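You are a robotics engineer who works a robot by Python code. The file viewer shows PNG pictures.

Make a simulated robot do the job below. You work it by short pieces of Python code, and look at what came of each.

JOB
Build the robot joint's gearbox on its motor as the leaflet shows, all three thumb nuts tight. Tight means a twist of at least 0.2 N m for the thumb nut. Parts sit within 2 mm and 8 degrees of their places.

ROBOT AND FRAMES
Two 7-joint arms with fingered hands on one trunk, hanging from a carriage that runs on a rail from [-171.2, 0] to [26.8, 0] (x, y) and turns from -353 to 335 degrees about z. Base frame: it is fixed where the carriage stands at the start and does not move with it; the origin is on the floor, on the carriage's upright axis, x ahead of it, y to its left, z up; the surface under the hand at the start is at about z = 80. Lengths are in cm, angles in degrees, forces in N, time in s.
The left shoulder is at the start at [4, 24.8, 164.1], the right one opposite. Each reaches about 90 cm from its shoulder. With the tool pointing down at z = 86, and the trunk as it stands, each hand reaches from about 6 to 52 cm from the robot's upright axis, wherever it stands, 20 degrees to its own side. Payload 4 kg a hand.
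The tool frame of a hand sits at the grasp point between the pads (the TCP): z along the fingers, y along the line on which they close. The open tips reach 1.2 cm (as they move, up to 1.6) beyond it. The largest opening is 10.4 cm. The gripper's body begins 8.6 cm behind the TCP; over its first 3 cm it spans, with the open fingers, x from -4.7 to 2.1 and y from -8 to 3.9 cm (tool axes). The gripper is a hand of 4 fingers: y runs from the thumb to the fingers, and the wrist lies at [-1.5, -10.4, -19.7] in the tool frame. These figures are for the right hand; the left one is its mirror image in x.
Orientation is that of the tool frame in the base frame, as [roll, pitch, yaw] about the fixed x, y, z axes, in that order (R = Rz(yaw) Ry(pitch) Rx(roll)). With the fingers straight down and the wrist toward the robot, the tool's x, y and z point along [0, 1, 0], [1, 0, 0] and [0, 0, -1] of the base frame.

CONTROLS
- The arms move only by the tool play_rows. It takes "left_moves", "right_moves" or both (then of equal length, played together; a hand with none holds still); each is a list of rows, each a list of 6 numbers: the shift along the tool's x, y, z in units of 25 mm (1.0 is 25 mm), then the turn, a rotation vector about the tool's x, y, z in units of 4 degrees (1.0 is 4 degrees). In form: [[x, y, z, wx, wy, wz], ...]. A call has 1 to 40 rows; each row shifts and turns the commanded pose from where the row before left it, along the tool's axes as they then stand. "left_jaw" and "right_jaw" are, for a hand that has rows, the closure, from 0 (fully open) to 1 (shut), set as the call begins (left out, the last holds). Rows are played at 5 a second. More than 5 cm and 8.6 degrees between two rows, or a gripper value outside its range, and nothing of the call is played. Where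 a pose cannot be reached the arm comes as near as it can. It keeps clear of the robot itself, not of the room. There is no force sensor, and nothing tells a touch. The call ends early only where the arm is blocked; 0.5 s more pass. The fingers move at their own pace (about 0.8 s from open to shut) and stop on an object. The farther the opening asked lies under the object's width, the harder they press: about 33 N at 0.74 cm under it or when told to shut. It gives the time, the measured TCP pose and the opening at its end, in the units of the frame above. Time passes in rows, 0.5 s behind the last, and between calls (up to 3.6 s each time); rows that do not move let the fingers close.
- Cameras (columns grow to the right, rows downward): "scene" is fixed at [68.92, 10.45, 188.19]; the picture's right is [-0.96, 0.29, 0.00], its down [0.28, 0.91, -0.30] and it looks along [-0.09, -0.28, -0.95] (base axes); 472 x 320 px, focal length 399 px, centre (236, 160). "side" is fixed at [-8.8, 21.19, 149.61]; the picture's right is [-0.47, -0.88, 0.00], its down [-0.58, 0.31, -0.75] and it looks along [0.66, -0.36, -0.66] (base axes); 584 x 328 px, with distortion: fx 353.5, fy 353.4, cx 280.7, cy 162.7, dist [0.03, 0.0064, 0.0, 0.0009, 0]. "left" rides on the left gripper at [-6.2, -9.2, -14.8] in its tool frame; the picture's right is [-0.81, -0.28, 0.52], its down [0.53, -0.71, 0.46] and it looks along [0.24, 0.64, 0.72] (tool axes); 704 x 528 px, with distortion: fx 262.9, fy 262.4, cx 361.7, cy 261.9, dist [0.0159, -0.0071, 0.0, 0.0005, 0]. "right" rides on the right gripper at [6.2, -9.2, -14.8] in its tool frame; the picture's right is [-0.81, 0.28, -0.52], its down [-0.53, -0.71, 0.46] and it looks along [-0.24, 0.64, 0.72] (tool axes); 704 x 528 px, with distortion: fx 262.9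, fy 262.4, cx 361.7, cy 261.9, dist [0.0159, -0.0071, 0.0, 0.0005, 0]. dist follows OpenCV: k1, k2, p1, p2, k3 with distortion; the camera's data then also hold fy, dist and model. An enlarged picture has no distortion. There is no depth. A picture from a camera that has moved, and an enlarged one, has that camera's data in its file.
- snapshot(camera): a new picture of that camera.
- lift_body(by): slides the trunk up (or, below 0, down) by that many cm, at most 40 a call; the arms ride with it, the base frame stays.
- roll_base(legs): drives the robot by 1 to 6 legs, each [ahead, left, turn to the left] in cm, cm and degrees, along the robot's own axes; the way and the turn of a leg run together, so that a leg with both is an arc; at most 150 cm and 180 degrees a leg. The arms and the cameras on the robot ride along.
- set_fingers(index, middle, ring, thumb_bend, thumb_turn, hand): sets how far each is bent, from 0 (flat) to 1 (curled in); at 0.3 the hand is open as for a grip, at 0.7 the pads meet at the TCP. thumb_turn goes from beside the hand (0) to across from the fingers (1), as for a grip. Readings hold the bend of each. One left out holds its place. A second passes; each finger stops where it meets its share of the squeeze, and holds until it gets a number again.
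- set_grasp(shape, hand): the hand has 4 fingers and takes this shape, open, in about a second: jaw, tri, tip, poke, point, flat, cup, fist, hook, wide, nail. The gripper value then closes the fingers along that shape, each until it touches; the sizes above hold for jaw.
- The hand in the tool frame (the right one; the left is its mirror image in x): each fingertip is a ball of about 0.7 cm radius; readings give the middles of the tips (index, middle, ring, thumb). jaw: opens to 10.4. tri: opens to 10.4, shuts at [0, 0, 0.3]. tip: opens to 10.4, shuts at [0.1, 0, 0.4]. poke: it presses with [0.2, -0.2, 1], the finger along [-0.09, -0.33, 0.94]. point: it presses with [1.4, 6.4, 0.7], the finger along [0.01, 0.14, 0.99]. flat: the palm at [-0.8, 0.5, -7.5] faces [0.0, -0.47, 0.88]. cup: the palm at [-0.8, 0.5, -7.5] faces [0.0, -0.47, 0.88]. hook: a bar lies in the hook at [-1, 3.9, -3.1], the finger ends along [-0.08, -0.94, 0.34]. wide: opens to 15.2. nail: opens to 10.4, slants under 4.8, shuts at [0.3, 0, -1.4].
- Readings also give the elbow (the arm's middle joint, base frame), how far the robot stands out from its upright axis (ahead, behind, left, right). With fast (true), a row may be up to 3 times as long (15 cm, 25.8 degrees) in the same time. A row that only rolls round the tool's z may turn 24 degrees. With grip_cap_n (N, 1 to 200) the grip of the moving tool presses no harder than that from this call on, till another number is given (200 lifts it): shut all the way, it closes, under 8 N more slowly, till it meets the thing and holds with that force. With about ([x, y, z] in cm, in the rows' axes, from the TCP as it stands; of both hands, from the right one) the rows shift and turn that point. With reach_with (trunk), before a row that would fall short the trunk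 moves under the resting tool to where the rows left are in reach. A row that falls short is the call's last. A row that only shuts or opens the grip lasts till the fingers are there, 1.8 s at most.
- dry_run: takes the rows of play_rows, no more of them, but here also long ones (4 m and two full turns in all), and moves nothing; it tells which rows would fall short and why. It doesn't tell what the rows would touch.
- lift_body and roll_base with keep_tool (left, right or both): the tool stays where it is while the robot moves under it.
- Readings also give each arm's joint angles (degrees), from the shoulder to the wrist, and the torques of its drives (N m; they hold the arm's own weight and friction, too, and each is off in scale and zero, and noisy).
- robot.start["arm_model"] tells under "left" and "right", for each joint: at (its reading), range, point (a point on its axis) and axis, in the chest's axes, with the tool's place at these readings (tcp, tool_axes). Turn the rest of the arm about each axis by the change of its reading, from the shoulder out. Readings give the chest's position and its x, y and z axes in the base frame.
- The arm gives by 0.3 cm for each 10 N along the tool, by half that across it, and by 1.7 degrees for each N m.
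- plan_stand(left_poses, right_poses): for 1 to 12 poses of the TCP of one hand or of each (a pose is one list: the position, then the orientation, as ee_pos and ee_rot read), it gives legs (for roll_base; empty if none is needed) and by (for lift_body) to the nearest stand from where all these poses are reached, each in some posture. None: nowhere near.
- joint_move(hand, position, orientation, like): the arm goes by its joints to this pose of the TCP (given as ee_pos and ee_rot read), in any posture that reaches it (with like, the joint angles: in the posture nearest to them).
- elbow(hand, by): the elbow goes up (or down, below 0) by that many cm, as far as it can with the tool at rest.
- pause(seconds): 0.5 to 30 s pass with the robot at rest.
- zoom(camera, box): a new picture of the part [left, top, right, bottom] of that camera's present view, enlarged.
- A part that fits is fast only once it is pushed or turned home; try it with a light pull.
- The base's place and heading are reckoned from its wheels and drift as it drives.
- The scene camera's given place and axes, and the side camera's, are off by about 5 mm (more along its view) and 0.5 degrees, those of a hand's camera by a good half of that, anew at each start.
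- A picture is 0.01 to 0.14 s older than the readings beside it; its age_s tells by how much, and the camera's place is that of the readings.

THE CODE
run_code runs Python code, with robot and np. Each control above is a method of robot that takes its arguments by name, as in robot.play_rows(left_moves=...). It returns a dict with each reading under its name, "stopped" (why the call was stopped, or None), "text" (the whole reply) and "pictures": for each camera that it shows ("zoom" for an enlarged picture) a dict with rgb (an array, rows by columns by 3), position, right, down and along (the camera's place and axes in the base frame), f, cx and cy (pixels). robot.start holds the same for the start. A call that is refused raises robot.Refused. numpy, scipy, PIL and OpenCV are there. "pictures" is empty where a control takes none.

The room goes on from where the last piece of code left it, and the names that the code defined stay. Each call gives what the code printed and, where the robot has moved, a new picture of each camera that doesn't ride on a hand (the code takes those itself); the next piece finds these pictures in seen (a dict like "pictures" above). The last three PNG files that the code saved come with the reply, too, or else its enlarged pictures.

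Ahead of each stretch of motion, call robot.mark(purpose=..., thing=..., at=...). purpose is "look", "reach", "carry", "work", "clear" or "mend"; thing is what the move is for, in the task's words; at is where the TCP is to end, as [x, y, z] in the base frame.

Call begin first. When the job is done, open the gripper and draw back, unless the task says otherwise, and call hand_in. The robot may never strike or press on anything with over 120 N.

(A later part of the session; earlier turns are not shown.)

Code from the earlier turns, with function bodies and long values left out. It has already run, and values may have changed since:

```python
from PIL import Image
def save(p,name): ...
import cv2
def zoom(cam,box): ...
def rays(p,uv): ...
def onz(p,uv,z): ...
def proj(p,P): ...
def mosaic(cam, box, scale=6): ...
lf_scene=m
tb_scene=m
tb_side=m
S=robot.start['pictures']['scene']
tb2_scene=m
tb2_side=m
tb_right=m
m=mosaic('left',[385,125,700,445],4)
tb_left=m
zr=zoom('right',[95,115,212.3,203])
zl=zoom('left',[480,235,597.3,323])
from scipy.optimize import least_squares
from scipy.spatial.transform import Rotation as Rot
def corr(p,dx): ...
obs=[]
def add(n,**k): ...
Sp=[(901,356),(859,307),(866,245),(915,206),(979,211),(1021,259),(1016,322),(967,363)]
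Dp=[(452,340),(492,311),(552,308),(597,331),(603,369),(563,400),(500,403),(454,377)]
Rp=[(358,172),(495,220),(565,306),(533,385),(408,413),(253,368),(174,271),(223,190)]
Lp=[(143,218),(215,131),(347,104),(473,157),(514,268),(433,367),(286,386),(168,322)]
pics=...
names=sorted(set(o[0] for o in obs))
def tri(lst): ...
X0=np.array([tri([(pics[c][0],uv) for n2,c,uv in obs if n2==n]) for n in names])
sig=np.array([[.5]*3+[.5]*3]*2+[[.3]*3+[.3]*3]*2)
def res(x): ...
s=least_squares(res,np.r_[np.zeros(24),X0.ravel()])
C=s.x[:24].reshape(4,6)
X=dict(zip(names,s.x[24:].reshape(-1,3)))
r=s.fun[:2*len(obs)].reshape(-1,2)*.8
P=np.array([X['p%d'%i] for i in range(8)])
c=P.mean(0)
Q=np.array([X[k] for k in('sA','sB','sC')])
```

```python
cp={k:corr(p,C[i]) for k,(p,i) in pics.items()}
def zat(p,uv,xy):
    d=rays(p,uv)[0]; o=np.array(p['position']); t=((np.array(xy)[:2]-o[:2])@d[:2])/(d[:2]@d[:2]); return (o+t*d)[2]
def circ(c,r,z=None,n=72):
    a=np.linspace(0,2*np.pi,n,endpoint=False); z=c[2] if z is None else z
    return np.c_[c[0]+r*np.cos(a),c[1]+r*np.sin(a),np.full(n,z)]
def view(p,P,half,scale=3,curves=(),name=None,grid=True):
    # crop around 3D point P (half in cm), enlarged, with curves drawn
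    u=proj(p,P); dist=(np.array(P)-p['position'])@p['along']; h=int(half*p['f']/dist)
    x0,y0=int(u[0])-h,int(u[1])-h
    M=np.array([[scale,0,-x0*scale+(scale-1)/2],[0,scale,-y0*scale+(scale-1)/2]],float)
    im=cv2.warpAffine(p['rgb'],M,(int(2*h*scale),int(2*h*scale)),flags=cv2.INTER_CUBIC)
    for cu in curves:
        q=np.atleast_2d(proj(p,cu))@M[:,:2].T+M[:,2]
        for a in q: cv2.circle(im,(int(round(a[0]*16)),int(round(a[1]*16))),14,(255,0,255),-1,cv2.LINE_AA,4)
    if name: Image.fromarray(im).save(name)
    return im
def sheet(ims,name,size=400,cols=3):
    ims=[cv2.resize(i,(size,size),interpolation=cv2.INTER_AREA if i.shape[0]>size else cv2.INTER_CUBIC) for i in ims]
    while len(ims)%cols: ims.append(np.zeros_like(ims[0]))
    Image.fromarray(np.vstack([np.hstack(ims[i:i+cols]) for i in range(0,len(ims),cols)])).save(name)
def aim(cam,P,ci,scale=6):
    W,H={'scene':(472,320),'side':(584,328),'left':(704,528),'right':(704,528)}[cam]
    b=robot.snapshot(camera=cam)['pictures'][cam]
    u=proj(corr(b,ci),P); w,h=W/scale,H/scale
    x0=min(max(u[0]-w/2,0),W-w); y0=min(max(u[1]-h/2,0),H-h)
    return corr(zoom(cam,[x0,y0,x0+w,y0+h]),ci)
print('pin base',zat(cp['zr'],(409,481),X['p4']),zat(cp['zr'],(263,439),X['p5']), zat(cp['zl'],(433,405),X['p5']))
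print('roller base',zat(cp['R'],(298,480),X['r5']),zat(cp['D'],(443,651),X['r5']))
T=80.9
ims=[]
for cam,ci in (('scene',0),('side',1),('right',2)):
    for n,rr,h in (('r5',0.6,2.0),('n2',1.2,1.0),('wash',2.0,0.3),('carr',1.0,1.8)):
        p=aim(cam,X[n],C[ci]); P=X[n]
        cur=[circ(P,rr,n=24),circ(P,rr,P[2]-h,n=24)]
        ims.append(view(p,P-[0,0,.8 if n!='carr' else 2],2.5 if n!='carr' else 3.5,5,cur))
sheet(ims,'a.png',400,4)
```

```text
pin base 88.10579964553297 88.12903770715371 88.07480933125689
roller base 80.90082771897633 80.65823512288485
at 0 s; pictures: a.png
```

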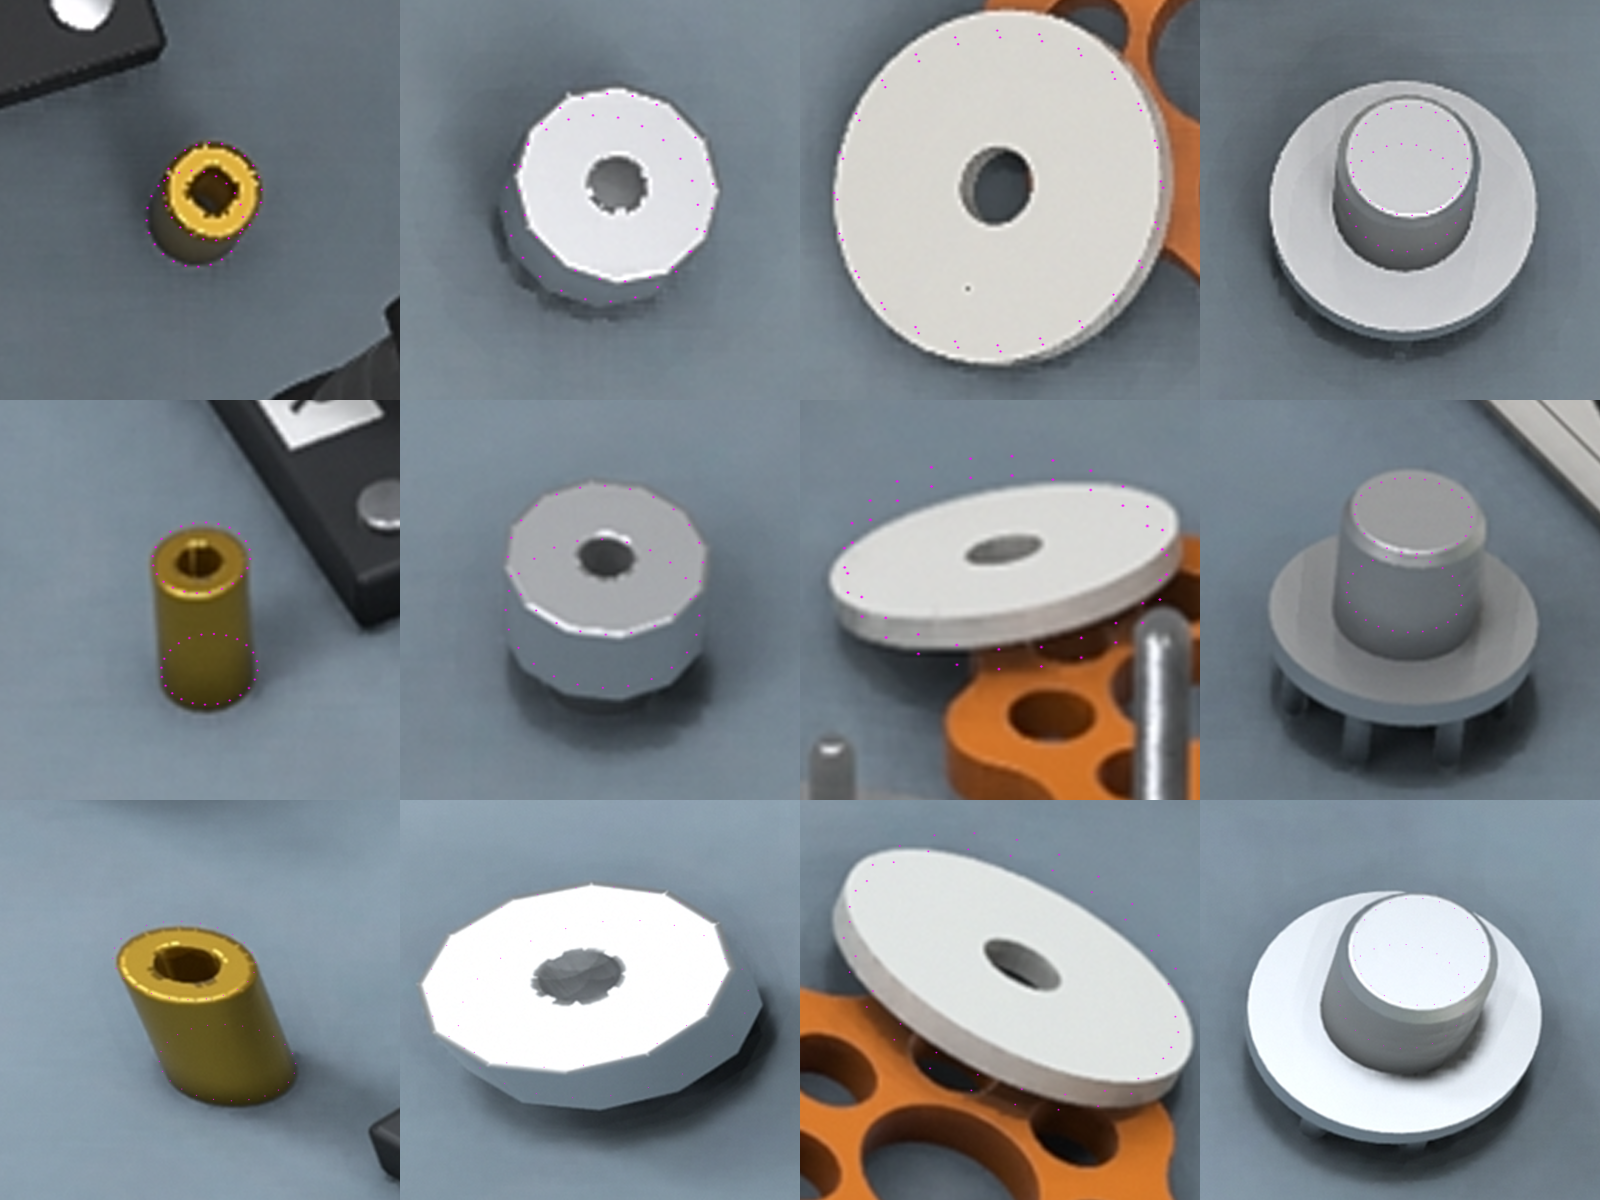

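```python
def ortho(p,c,half,z=None,N=500,curves=(),grid=0.5):
    # top view of plane z: picture right = +x, picture up = +y
    z=c[2] if z is None else z
    g=(np.arange(N)+.5)/N*2*half-half
    xx,yy=np.meshgrid(c[0]+g,c[1]-g)
    q=proj(p,np.c_[xx.ravel(),yy.ravel(),np.full(N*N,z)]).astype(np.float32)
    im=cv2.remap(p['rgb'],q[:,0].reshape(N,N),q[:,1].reshape(N,N),cv2.INTER_CUBIC)
    s=N/2/half
    if grid:
        k=int(half/grid)
        for i in range(-k,k+1):
            for j in range(-k,k+1):
                cv2.circle(im,(int((N/2-.5+i*grid*s)*16),int((N/2-.5+j*grid*s)*16)),28 if i==j==0 else 12,(0,255,0) if i and j else (255,0,0),-1,cv2.LINE_AA,4)
    for cu in curves:
        for a in np.atleast_2d(cu):
            cv2.circle(im,(int((N/2-.5+(a[0]-c[0])*s)*16),int((N/2-.5-(a[1]-c[1])*s)*16)),16,(255,0,255),-1,cv2.LINE_AA,4)
    return im
T=80.8
M0=np.array([57.87,-10.57,88.1])
bc=onz(cp['S'],(190,129),81.55); oc=onz(cp['S'],(812,630),81.55)
print(bc,oc)
A={}
for n,P in (('bcam',bc),('ocam',oc),('bdisc',X['bdisc']),('odisc',X['odisc']),('motor',M0+[0,0,2]),('carr',X['carr']-[0,0,2]),('wash',X['wash']),('bear',onz(cp['L'],(556,1096),81.5))):
    A[n]=[aim(cam,P,C[i]) for i,cam in enumerate(('scene','side','right','left'))]
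ims=[ortho(A['bcam'][0],bc,1.5),ortho(A['ocam'][0],oc,1.5),ortho(A['motor'][0],M0,1.5,90.3),
 ortho(A['bdisc'][0],X['bdisc'],3.6),ortho(A['odisc'][0],X['odisc'],3.6),ortho(A['motor'][2],M0,1.5,90.3),
 ortho(A['motor'][2],M0,1.5,88.1),ortho(A['motor'][3],M0,1.5,88.1),ortho(A['motor'][3],M0,1.5,90.3)]
sheet(ims,'a.png',500,3)
```

```text
[ 88.1564126  -29.82777774  81.55      ] [67.05887225  0.74180769 81.55      ]
at 0 s; pictures: a.png
```

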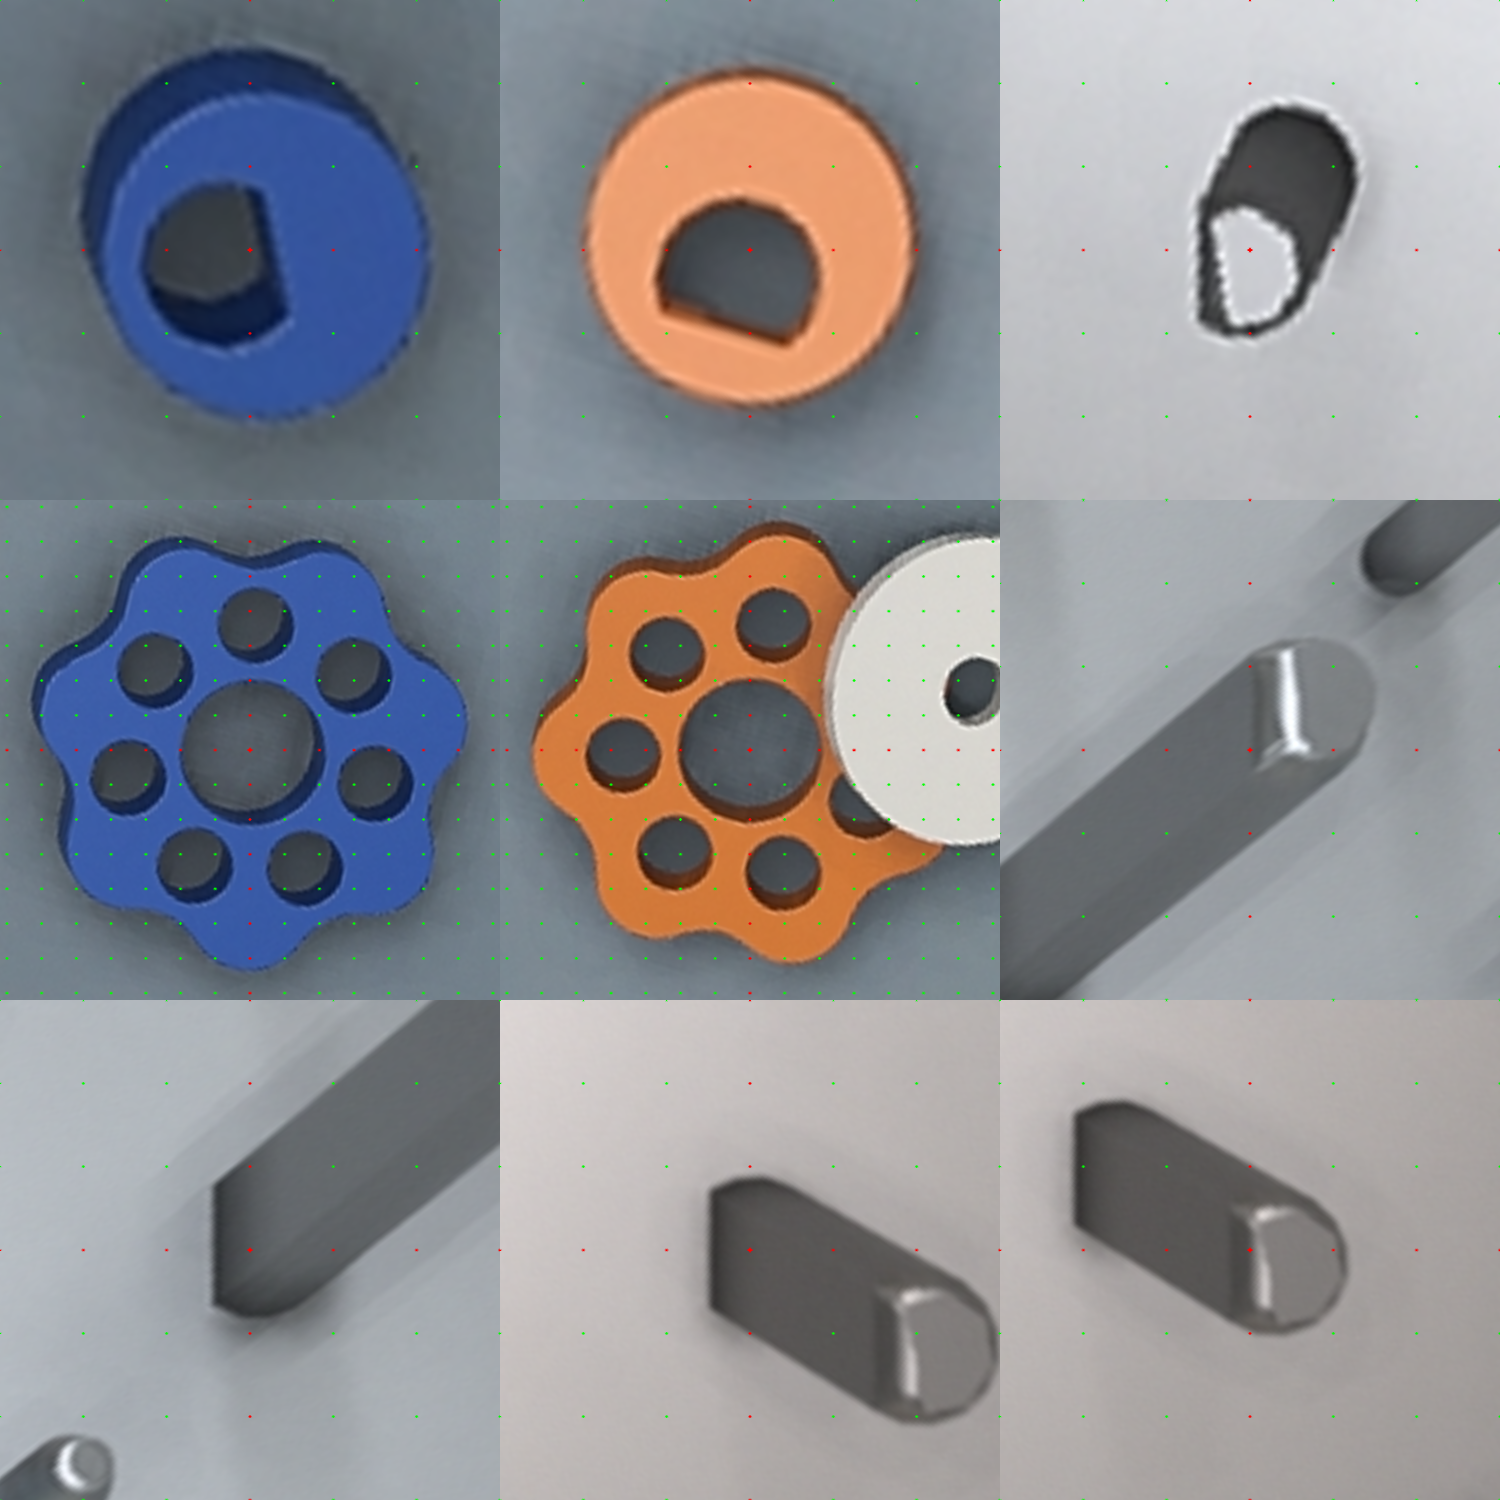

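```python
def Rm(rpy): return Rot.from_euler('xyz',rpy,degrees=True).as_matrix()
st=robot.start
ims=[]
for h in('left','right'):
    R=Rm(st[h+'_ee_rot']); p0=np.array(st[h+'_ee_pos'])
    for fi in (0,3):
        P=p0+R@np.array(st[h+'_fingertips'][fi])
        for cam,ci in(('side',1),(h,2 if h=='right' else 3)):
            p=aim(cam,P,C[ci],6 if cam=='side' else 4)
            ims.append(view(p,P,2.6,2,[P[None]]))
sheet(ims,'a.png',400,4)
ims=[view(A['carr'][i],X['carr']-[0,0,2.3],3.2,4) for i in range(4)]+[view(A['bear'][i],onz(cp['L'],(556,1096),81.5),2.6,4) for i in (1,3)]
sheet(ims,'b.png',500,3)
AM=st['arm_model']
def fk(h,q):
    m=AM[h]; Rr=np.eye(3); t=np.zeros(3); pts=[]; axs=[]
    for a,p,qq,q0 in zip(m['axis'],m['point'],q,m['at']):
        a=np.array(a)/np.linalg.norm(a); p=np.array(p)
        pts.append(Rr@p+t); axs.append(Rr@a)
        Ri=Rot.from_rotvec(a*np.radians(qq-q0)).as_matrix()
        t=Rr@(p-Ri@p)+t; Rr=Rr@Ri
    return Rr@np.array(m['tcp'])+t, Rr@np.array(m['tool_axes']).T, np.array(pts), np.array(axs)
print(fk('left',AM['left']['at'])[:2])
print(robot.plan_stand(left_poses=[[98.75,-5.2,82.5,180,0,70],[57.9,-10.6,95,180,0,45],[88.2,-29.8,82,180,0,45]])['text'])
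print(robot.plan_stand(right_poses=[[98.75,-5.2,82.5,180,0,100],[57.9,-10.6,95,180,0,90],[88.2,-29.8,82,180,0,90]])['text'])
```

```text
(array([ 51.62,   4.52, -49.49]), array([[ 2.e-04,  1.e+00, -4.e-04],
       [ 1.e+00, -2.e-04,  0.e+00],
       [ 0.e+00, -4.e-04, -1.e+00]]))
legs: [[22.52, -0.01, 0.0], [0.0, 0.0, -30.0]]
by: -60.0
legs: [[26.52, -0.01, 0.0], [0.0, 0.0, 60.0]]
by: -20.0
at 0 s; pictures: scene, side, a.png, b.png
```

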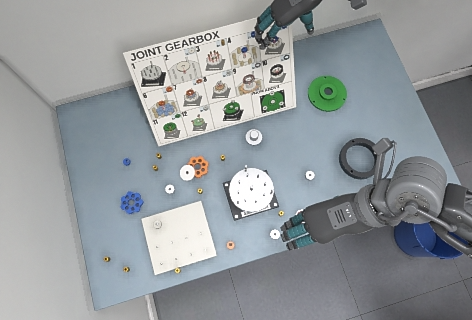

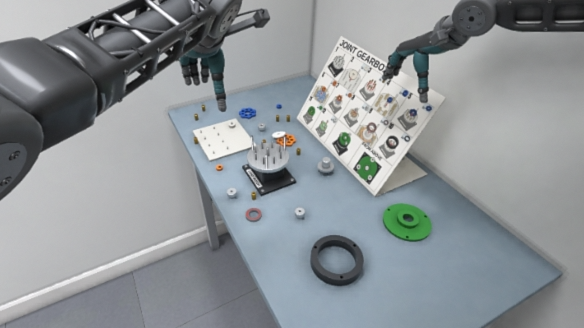

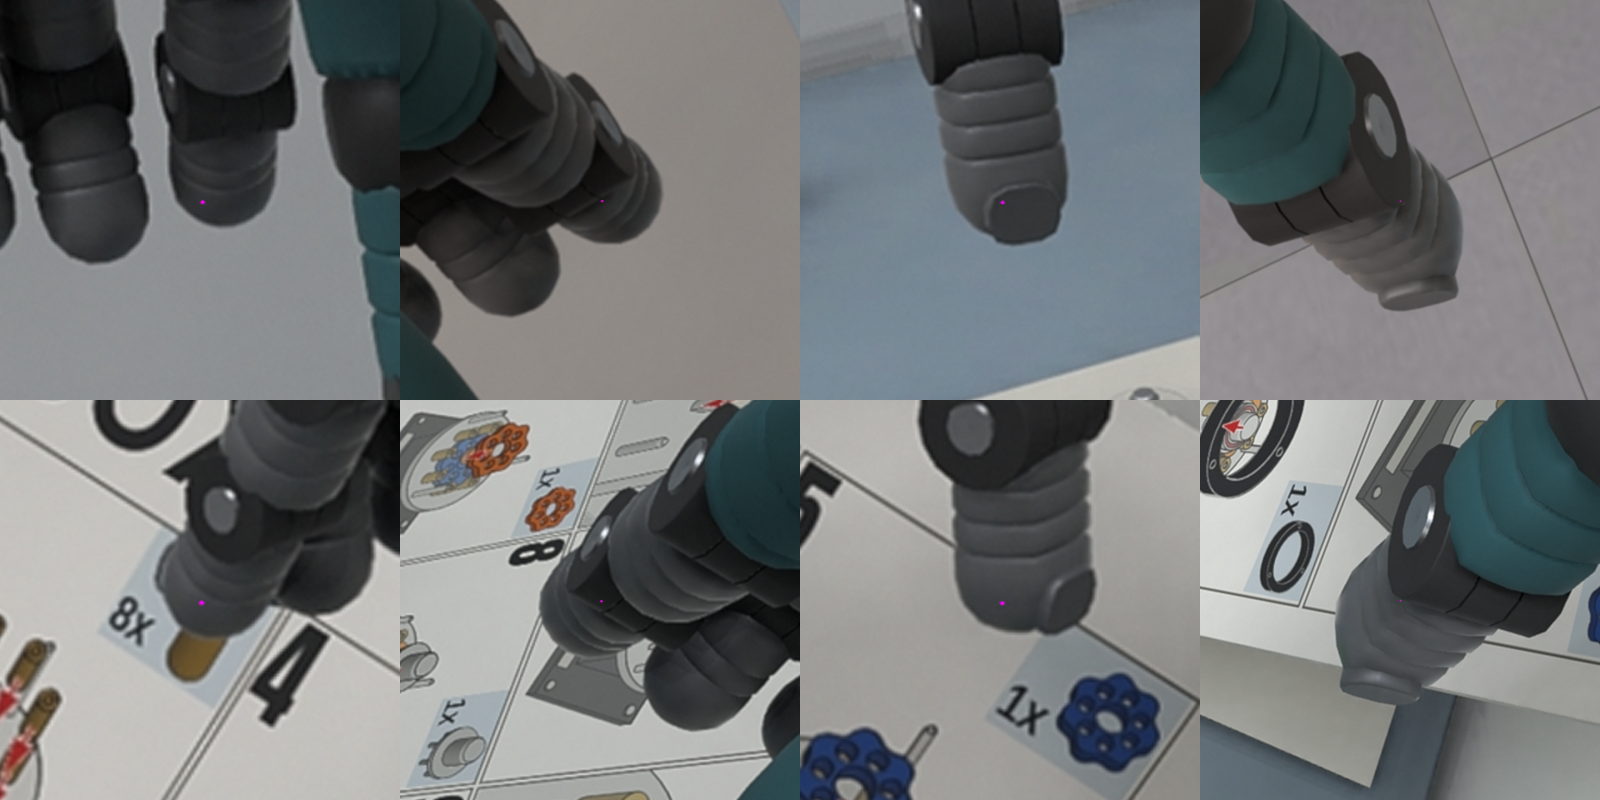

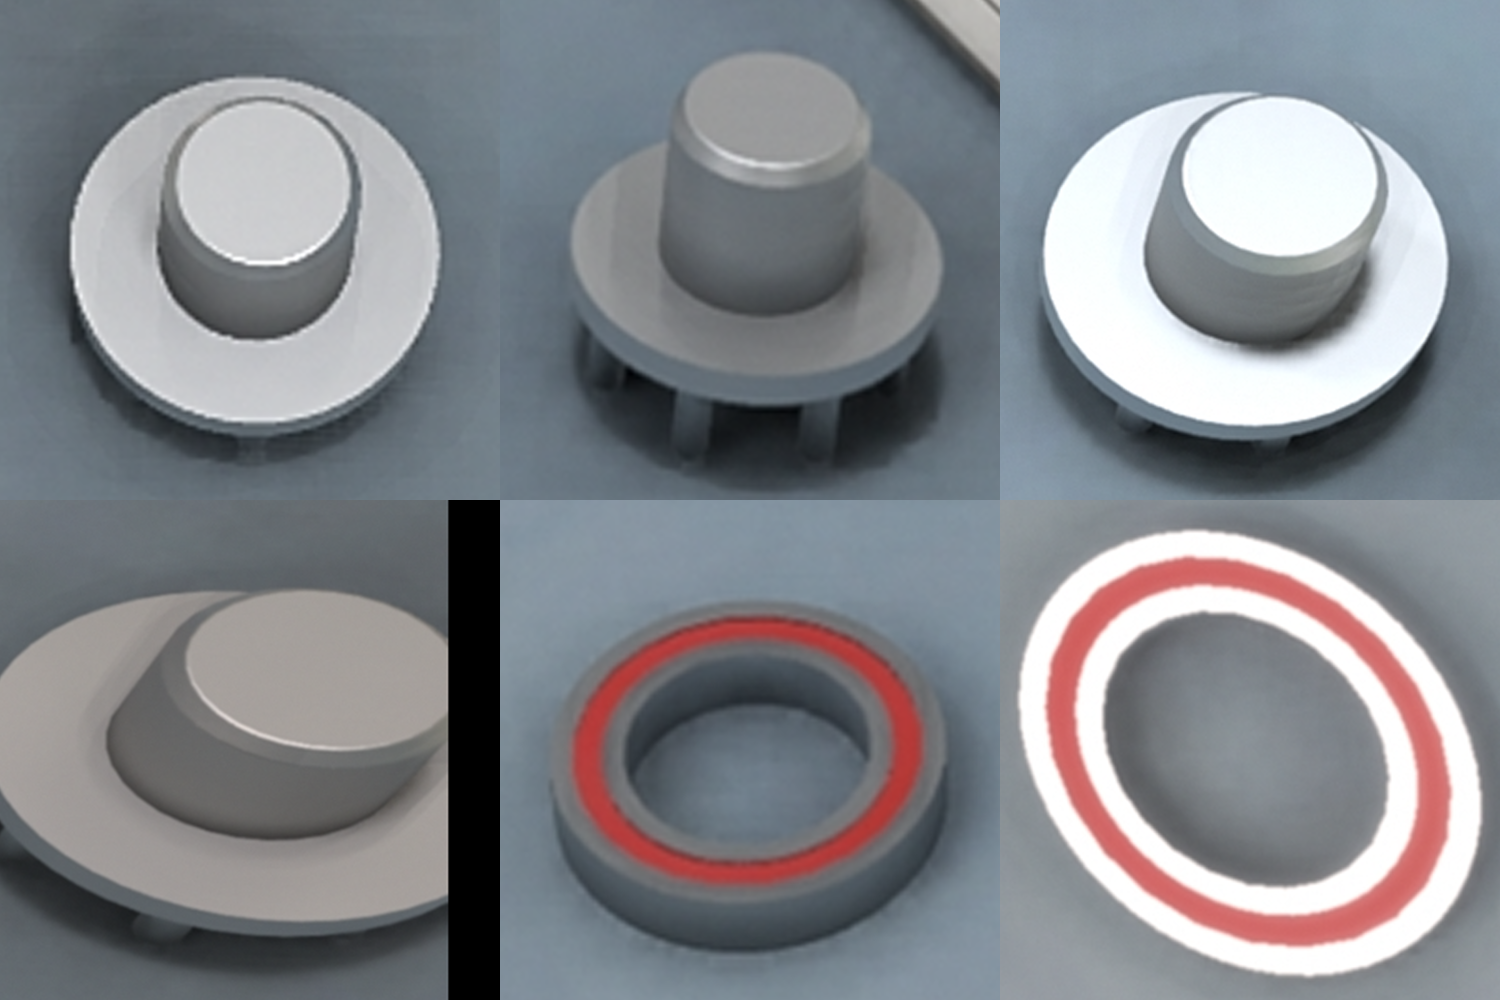

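```python
from scipy.ndimage import map_coordinates, gaussian_filter
def gimg(p):
    if '_g' not in p or p['_g'][0] is not p['rgb']:
        p['_g']=(p['rgb'],cv2.GaussianBlur(p['rgb'].astype(np.float32),(0,0),0.7))
    return p['_g'][1]
def find_edges(p,P,Tn,k,thr=3.0):
    u=np.atleast_2d(proj(p,P)); t=np.atleast_2d(proj(p,P+Tn*0.01))-u; t/=np.linalg.norm(t,axis=1)[:,None]+1e-12; n=np.c_[t[:,1],-t[:,0]]
    s=np.arange(-k-1,k+1.01,0.5); g=gimg(p); prof=0
    for o in(-1,0,1):
        q=(u[:,None,:]+s[None,:,None]*n[:,None,:]+o*t[:,None,:]).astype(np.float32)
        prof=prof+cv2.remap(g,q[...,0],q[...,1],cv2.INTER_LINEAR,borderMode=cv2.BORDER_REPLICATE)/3
    d=np.linalg.norm(prof[:,2:]-prof[:,:-2],axis=2); sm=s[1:-1]
    w=d*np.exp(-.5*(sm/(k*.8))**2)
    loc=np.zeros_like(d,bool); loc[:,1:-1]=(d[:,1:-1]>=d[:,:-2])&(d[:,1:-1]>=d[:,2:])
    i=np.clip(np.argmax(w*loc,1),1,len(sm)-2); r=np.arange(len(i))
    a,b,c=d[r,i-1],d[r,i],d[r,i+1]; off=sm[i]+0.5*np.clip(.5*(a-c)/(a-2*b+c-1e-9),-1,1)
    H,W=g.shape[:2]
    ok=(b>thr)&loc[r,i]&(u[:,0]>k)&(u[:,0]<W-k)&(u[:,1]>k)&(u[:,1]<H-k)
    return u+off[:,None]*n,n,ok
def efit(model,x0,sig=None,ks=(8,5,3,2),fs=0.7,thr=3.0,info=False):
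    x0=np.array(x0,float); x=x0.copy(); sig=np.full(len(x0),10.) if sig is None else np.array(sig,float)
    for k in ks:
        cur=model(x); E=[]
        for c_ in cur:
            e,n,ok=find_edges(c_[0],c_[1],c_[2],k,thr)
            if len(c_)>3 and c_[3] is not None: ok=ok&c_[3]
            E.append((e,n,ok))
        def rs(y):
            return np.concatenate([(((np.atleast_2d(proj(c_[0],c_[1]))-e)*n).sum(1))[ok] for c_,(e,n,ok) in zip(model(y),E)])
        def f(y):
            r=rs(y); sc=max(fs,k/5); r=np.sign(r)*sc*np.sqrt(np.log1p((r/sc)**2))
            return np.r_[r,(y-x0)/sig]
        s=least_squares(f,x,x_scale=np.minimum(sig,1),max_nfev=30,diff_step=None); x=s.x
    r=rs(x)
    if info:
        sd=np.sqrt(np.diag(np.linalg.inv(s.jac.T@s.jac)))
        print('  n',len(r),'of',sum(int(np.sum(c_[3])) if len(c_)>3 and c_[3] is not None else len(c_[1]) for c_ in cur),'med',round(float(np.median(np.abs(r))),2),'inl',round(float(np.mean(np.abs(r)<1.2)),2),'sd',np.round(sd,3))
    return x
def frame(ax):
    ax=np.array(ax,float); ax/=np.linalg.norm(ax); e1=np.array([1.,0,0])-ax*ax[0]; e1/=np.linalg.norm(e1); return e1,np.cross(ax,e1),ax
def cc(p,c,r,side=0,n=48,ax=(0,0,1),marg=0.1):
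    # circle; side=1 only the half facing the camera, -1 only the far half
    e1,e2,ax=frame(ax); a=np.linspace(0,2*np.pi,n,endpoint=False)
    N=np.cos(a)[:,None]*e1+np.sin(a)[:,None]*e2; Tn=-np.sin(a)[:,None]*e1+np.cos(a)[:,None]*e2
    v=np.array(p['position'])-c; v=v-ax*(v@ax); v/=np.linalg.norm(v)
    m=np.ones(n,bool) if side==0 else (N@v)*side>marg
    return (p,np.array(c)+r*N,Tn,m)
def sil(p,c,r,h0,h1,n=8,ax=(0,0,1),which=(1,-1)):
    e1,e2,ax=frame(ax); v=np.array(p['position'])-c; v=v-ax*(v@ax); D=np.linalg.norm(v); v/=D; w=np.cross(ax,v)
    ca=r/D; sa=np.sqrt(1-ca*ca); hs=np.linspace(h0,h1,n)[:,None]*ax
    P=np.vstack([np.array(c)+r*(ca*v+s*sa*w)+hs for s in which])
    return (p,P,np.tile(ax,(len(P),1)),np.ones(len(P),bool))
def show(cur,P,half,name,scale=3,size=450,cols=3):
    ps=[]
    for c_ in cur:
        if not any(c_[0]['rgb'] is q['rgb'] for q in ps): ps.append(c_[0])
    ims=[]
    for p in ps:
        dist=(np.array(P)-p['position'])@p['along']; sc=size/(2*int(half*p['f']/dist))
        ims.append(view(p,P,half,sc,[c_[1][c_[3]] for c_ in cur if c_[0]['rgb'] is p['rgb'] and c_[3].any()]))
    if name: sheet(ims,name,size,min(cols,len(ims)))
    return ims
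V=lambda *a: np.array(a,float)
out=[]
# washer
def mw(x):
    c=x[:3]; ax=V(x[3],x[4],1); ax/=np.linalg.norm(ax); L=[]
    for p in A['wash']: L+=[cc(p,c,x[5],0,48,ax),cc(p,c,x[6],0,20,ax),cc(p,c-ax*x[7],x[5],1,48,ax)]
    return L
xw=efit(mw,[*X['wash'],.25,.1,2.1,.48,.4],ks=(10,8,5,3,2),info=True); print('washer',np.round(xw,3)); out+=show(mw(xw),X['wash'],3,None)
# carrier
def mc(x):
    L=[]
    for p in A['carr'][:3]:
        L+=[cc(p,x[:3],x[3],1),cc(p,V(x[0],x[1],x[5]),x[4],1,64,marg=-.5),cc(p,V(x[0],x[1],x[6]),x[4],1,64),cc(p,V(x[0],x[1],x[5]),x[7],1),sil(p,V(x[0],x[1],x[5]),x[7],.3,2)]
    return L
xc=efit(mc,[*X['carr'],1.05,2.3,82.55,82.2,1.25],ks=(8,5,3,2),info=True); print('carrier',np.round(xc,3)); out+=show(mc(xc),X['carr']-[0,0,2.3],3.3,None)
def mb(x):
    L=[]
    for p in A['bear'][1:]: L+=[cc(p,x[:3],x[3]),cc(p,x[:3],x[4]),cc(p,V(x[0],x[1],x[5]),x[3],1),cc(p,x[:3],x[6]),cc(p,x[:3],x[7])]
    return L
b0=onz(cp['L'],(556,1096),81.55)
xb=efit(mb,[*b0,2.05,1.3,80.8,1.5,1.82],ks=(6,4,3,2),info=True); print('bearing',np.round(xb,3)); out+=show(mb(xb),b0,3,None)
def mp(x):
    L=[]
    for p in A['motor']:
        L+=[cc(p,x[:3],x[3],-1,90)]
        for i in range(8):
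            a=np.radians(45*i+x[6]); c=x[:3]+x[4]*V(np.cos(a),np.sin(a),0); L+=[sil(p,c,x[5],.3,1.9,5),cc(p,c,x[5],1,12)]
        for i in range(3):
            a=np.radians(120*i+30+x[6]); c=x[:3]+x[7]*V(np.cos(a),np.sin(a),0); L+=[sil(p,c,x[8],.3,4.2,10),cc(p,c,x[8],1,12)]
    return L
xm=efit(mp,[*M0,5.6,3.56,.22,0,5.09,.29],ks=(5,3,2),info=True); print('motor',np.round(xm,3)); out+=show(mp(xm),M0,7,None)[:2]
sheet(out,'a.png',450,4)
```

```text
n 363 of 363 med 0.41 inl 0.98 sd [0.008 0.005 0.01  0.004 0.004 0.006 0.007 0.009]
washer [ 7.2848e+01 -2.1627e+01  8.1801e+01  3.4000e-01  1.9000e-02  2.1810e+00
  4.7500e-01  4.0300e-01]
  n 394 of 402 med 0.25 inl 0.98 sd [0.004 0.003 0.023 0.009 0.003 0.011 0.014 0.004]
carrier [ 52.005 -25.896  85.074   1.089   2.332  82.745  82.745   1.234]
  n 568 of 645 med 0.2 inl 0.99 sd [0.002 0.002 0.004 0.002 0.003 0.009 0.002 0.003]
bearing [46.333 -0.551 81.528  2.035  1.265 80.741  1.51   1.789]
  n 964 of 974 med 0.33 inl 0.94 sd [0.002 0.001 0.006 0.004 0.002 0.001 0.02  0.002 0.002]
motor [ 5.7880e+01 -1.0563e+01  8.8157e+01  5.6740e+00  3.5690e+00  2.4400e-01
 -3.9000e-02  5.1030e+00  2.9000e-01]
at 0 s; pictures: a.png
```

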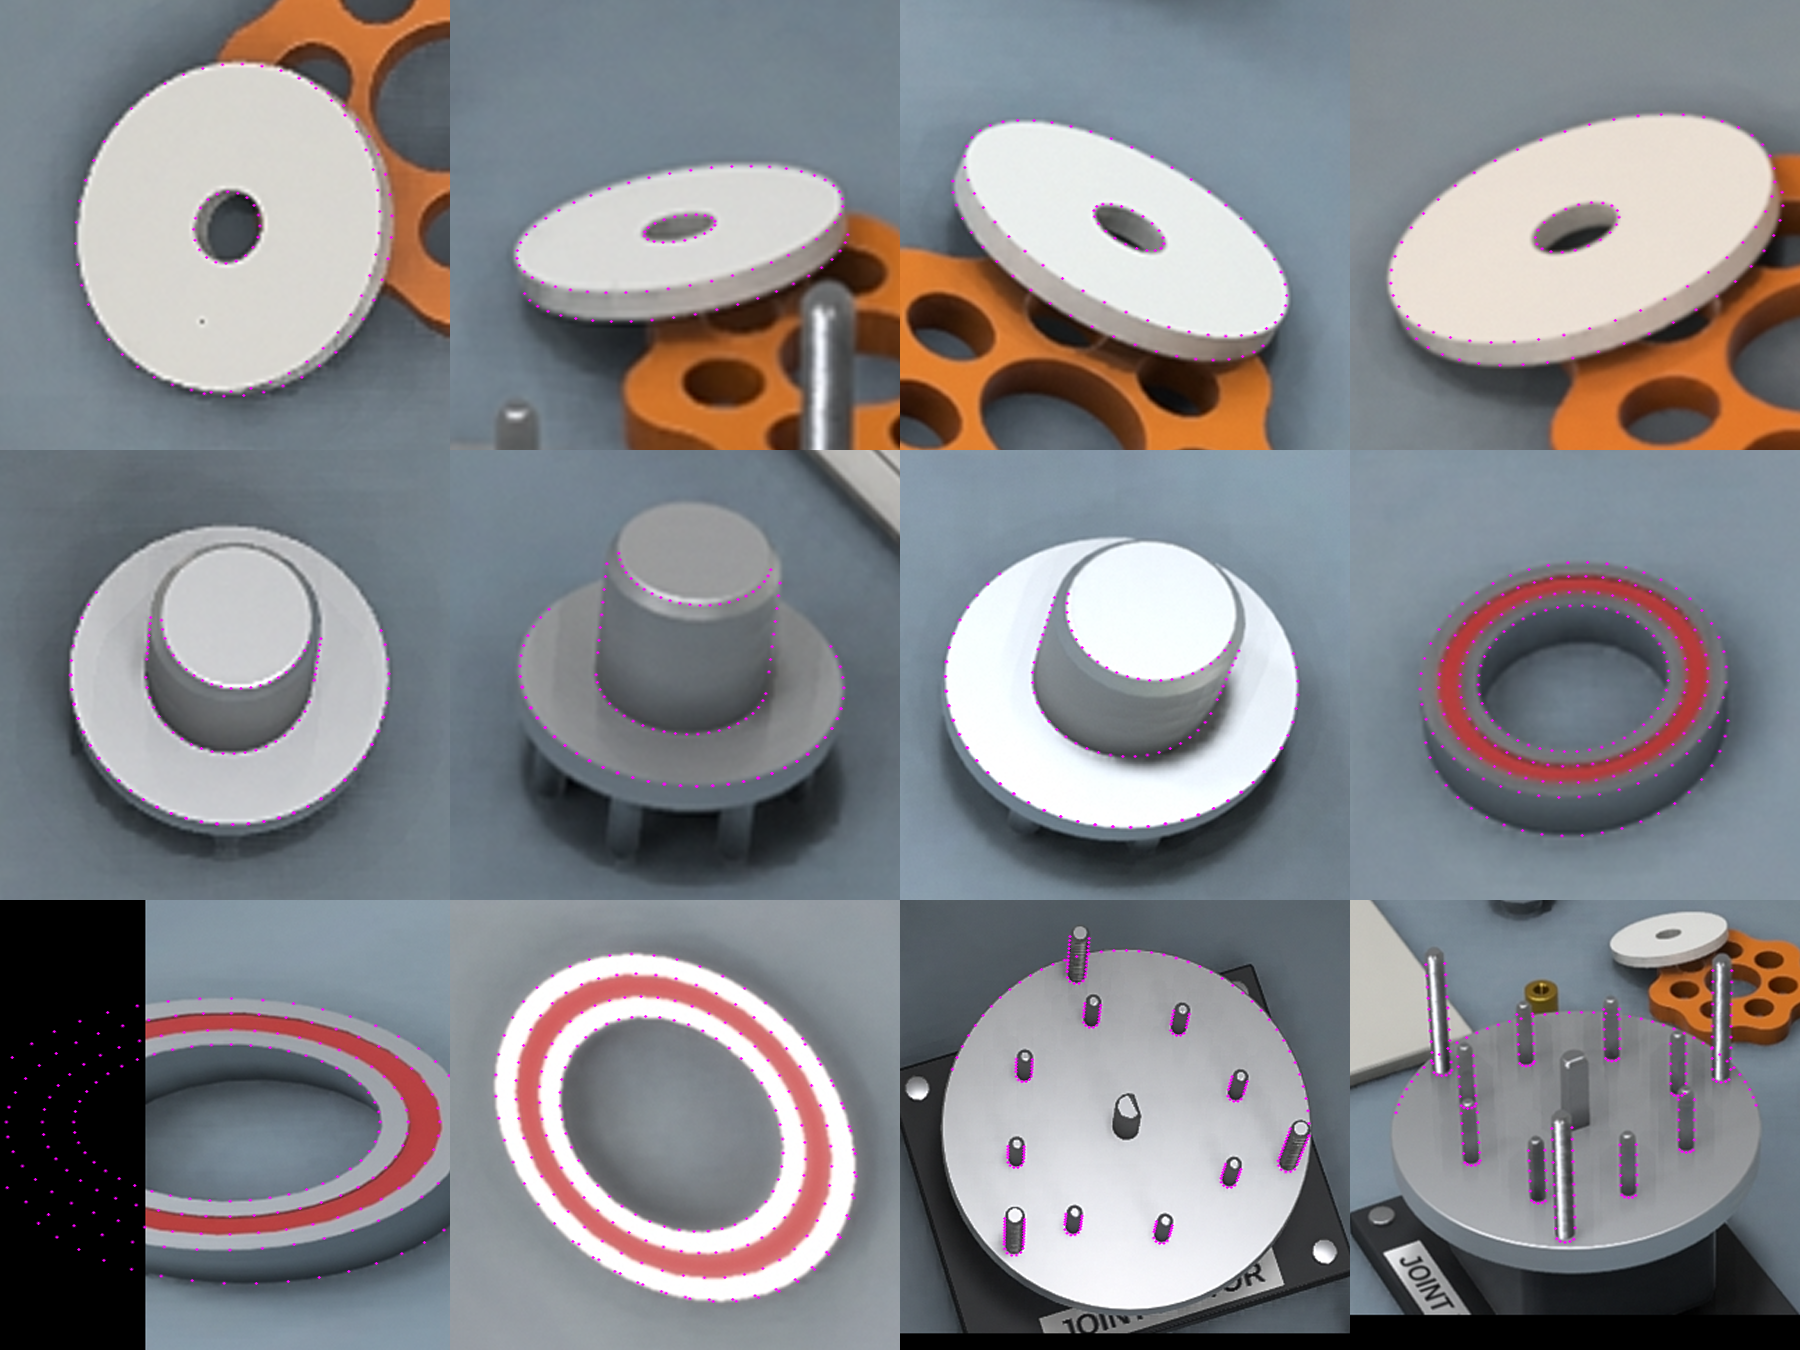

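```python
def U(a): a=np.radians(a); return V(np.cos(a),np.sin(a),0)
def cyc(R=3.6,e=.25,Rr=.66,n=140):
    # valley at angle 0
    t=np.linspace(0,2*np.pi,n,endpoint=False)
    z=R*np.exp(1j*t)-e*np.exp(8j*t); dz=1j*R*np.exp(1j*t)-8j*e*np.exp(8j*t); tn=dz/abs(dz)
    z=z+1j*tn*Rr
    return np.c_[z.real,z.imag,0*t],np.c_[tn.real,tn.imag,0*t]
def Rz(a): return Rot.from_euler('z',a,degrees=True).as_matrix()
def tiltR(ax):
    ax=np.array(ax,float)/np.linalg.norm(ax); v=np.cross([0,0,1],ax); s=np.linalg.norm(v)
    return Rot.from_rotvec(v/(s+1e-12)*np.arctan2(s,ax[2])).as_matrix()
def disc_curves(p,c,ang,orange,sc=1.,Rr=.66,rb=1.05,rh=.55,Rh=1.85,e=.25,ax=(0,0,1)):
    # ang: direction of a hole
    P,Tn=cyc(Rr=Rr,e=e); Rt=tiltR(ax); R=Rt@Rz(ang+(180 if orange else 0))
    L=[(p,c+sc*P@R.T,Tn@R.T,np.ones(len(P),bool)),cc(p,c,rb*sc,0,32,ax)]
    for i in range(7): L.append(cc(p,c+sc*Rh*Rt@U(ang+i*360/7),rh*sc,0,16,ax))
    return L
out=[]
for n,o,a0 in(('bdisc',0,88),('odisc',1,182)):
    md=lambda x:sum([disc_curves(p,x[:3],x[3],o,.991,*x[4:9]) for p in A[n]],[])
    x=efit(md,[*X[n],a0,.66,1.05,.55,1.85,.25],ks=(5,3,2),info=True); print(n,np.round(x,3)); globals()['x_'+n]=x
    out+=show(md(x),X[n],3.8,None)[:2]
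def cam_curves(p,c,ang,orange,R=1.0,e=.25,rh=.5,fl=.28,ax=(0,0,1)):
    # c: middle of the hole (top face); ang: direction of the flat
    Rt=tiltR(ax); u=Rt@U(ang); w=Rt@U(ang+90)
    L=[cc(p,c+(-e if orange else e)*u,R,0,48,ax)]
    h=cc(p,c,rh,0,36,ax); L.append((p,h[1],h[2],(h[1]-c)@u<fl-.05))
    L.append((p,c+fl*u+np.linspace(-.32,.32,12)[:,None]*w,np.tile(w,(12,1)),np.ones(12,bool)))
    return L
for n,o,c0,a0 in(('bcam',0,bc+[-.15,-.1,0],12.4),('ocam',1,oc+[-.07,-.17,0],-106)):
    md=lambda x:sum([cam_curves(p,x[:3],x[3],o,*x[4:8]) for p in A[n]],[])
    x=efit(md,[*c0,a0,.98,.25,.5,.27],ks=(4,3,2),info=True); print(n,np.round(x,3)); globals()['x_'+n]=x
    out+=show(md(x),c0,1.6,None)[:2]
def mcp(x):
    L=[]
    for p in A['carr'][1:]:
        L.append(cc(p,V(xc[0],xc[1],x[3]),xc[4],1,64,marg=.3))
        v=np.array(p['position'])[:2]-xc[:2]; v/=np.linalg.norm(v)
        for i in range(7):
            u=U(x[0]+i*360/7); u0=U(CA0+i*360/7)
            if u0[:2]@v>.75: L.append(sil(p,V(xc[0],xc[1],80.8)+x[1]*u,x[2],.25,.9 if p is A['carr'][1] else .45,6))
    return L
q=[onz(A['carr'][1],proj(A['carr'][1],X['carr']-[0,0,2.3])+(np.array(uv)-250)/500*2*int(3.2*2120/104),80.95) for uv in((188,450),(315,450))]
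aa=[np.degrees(np.arctan2(*(k-xc[:3])[1::-1])) for k in q]; print(aa); CA0=(aa[0]%360+aa[1]%360)/2-180/7
xcp=efit(mcp,[CA0,1.83,.24,82.35],ks=(4,3,2),thr=1.5,info=True); print('carrier pins',np.round(xcp,3)); out+=show(mcp(xcp),X['carr']-[0,0,2.8],3.3,None)[:2]
rc=onz(cp['D2'],(282,398),83.25)
A['ring']=[aim(cam,rc-[0,0,1],C[i],5) for i,cam in enumerate(('scene','side'))]; A['lid']=[aim(cam,X['lidc']-[0,0,1],C[i],5) for i,cam in enumerate(('scene','side'))]
def mr(x):
    L=[]
    for p in A['ring']:
        L+=[cc(p,x[:3],x[3],0,90),cc(p,x[:3],x[4],0,90),cc(p,V(x[0],x[1],x[5]),x[3],1,90)]+[cc(p,x[:3]+x[6]*U(x[7]+120*i),x[8],0,16) for i in range(3)]
    return L
a0=np.degrees(np.arctan2(*(X['rh1']-rc)[1::-1]))
xr=efit(mr,[*rc,5.68,4.2,80.8,5.1,a0,.35],ks=(7,5,3,2),thr=1.5,info=True); print('ring',np.round(xr,3)); out+=show(mr(xr),rc-[0,0,1],7,None)
def ml(x):
    L=[]
    for p in A['lid']:
        ct=V(x[0],x[1],x[9])
        L+=[cc(p,x[:3],x[3],0,90),cc(p,ct,x[4],0,60),cc(p,ct,x[10],0,40),cc(p,V(x[0],x[1],x[5]),x[3],1,90)]+[cc(p,x[:3]+x[6]*U(x[7]+120*i),x[8],0,16) for i in range(3)]
    return L
lc=(X['lh1']+X['lh2']+X['lh3'])/3; a0=np.degrees(np.arctan2(*(X['lh1']-lc)[1::-1]))
xl=efit(ml,[*lc,5.68,2.45,80.8,5.1,a0,.35,82.65,1.33],ks=(5,3,2),thr=1.5,info=True); print('lid',np.round(xl,3)); out+=show(ml(xl),lc,7,None)
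sheet(out,'a.png',420,4)
```

```text
n 1136 of 1136 med 0.34 inl 0.94 sd [0.005 0.003 0.005 0.097 0.003 0.006 0.003 0.004 0.004]
bdisc [ 89.507 -18.079  81.53   88.539   0.685   1.042   0.534   1.846   0.241]
  n 997 of 1136 med 0.47 inl 0.95 sd [0.004 0.002 0.006 0.084 0.003 0.005 0.003 0.004 0.004]
odisc [ 69.622 -22.569  81.478 182.239   0.681   1.042   0.538   1.85    0.245]
  n 335 of 336 med 0.37 inl 0.91 sd [0.017 0.009 0.01  1.921 0.005 0.016 0.008 0.017]
bcam [ 88.045 -29.911  81.52   12.007   0.978   0.228   0.475   0.289]
  n 336 of 336 med 0.36 inl 0.9 sd [0.007 0.01  0.007 1.371 0.003 0.011 0.007 0.012]
ocam [  67.037    0.605   81.509 -105.706    0.976    0.239    0.479    0.308]
[np.float64(126.84769652006496), np.float64(175.57767827009093)]
  n 129 of 150 med 0.35 inl 0.89 sd [0.141 0.01  0.005 0.011]
carrier pins [123.835   1.879   0.212  82.241]
  n 505 of 540 med 0.28 inl 0.97 sd [0.004 0.005 0.009 0.005 0.005 0.021 0.009 0.095 0.006]
ring [ 25.379 -11.225  83.256   5.733   4.318  80.786   5.106 -84.73    0.332]
  n 558 of 560 med 0.1 inl 0.99 sd [0.004 0.006 0.009 0.004 0.005 0.017 0.009 0.099 0.006 0.01  0.007]
lid [  26.673  -33.177   81.522    5.732    2.477   80.787    5.108 -102.385
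    0.332   82.641    1.32 ]
at 0 s; pictures: a.png
```

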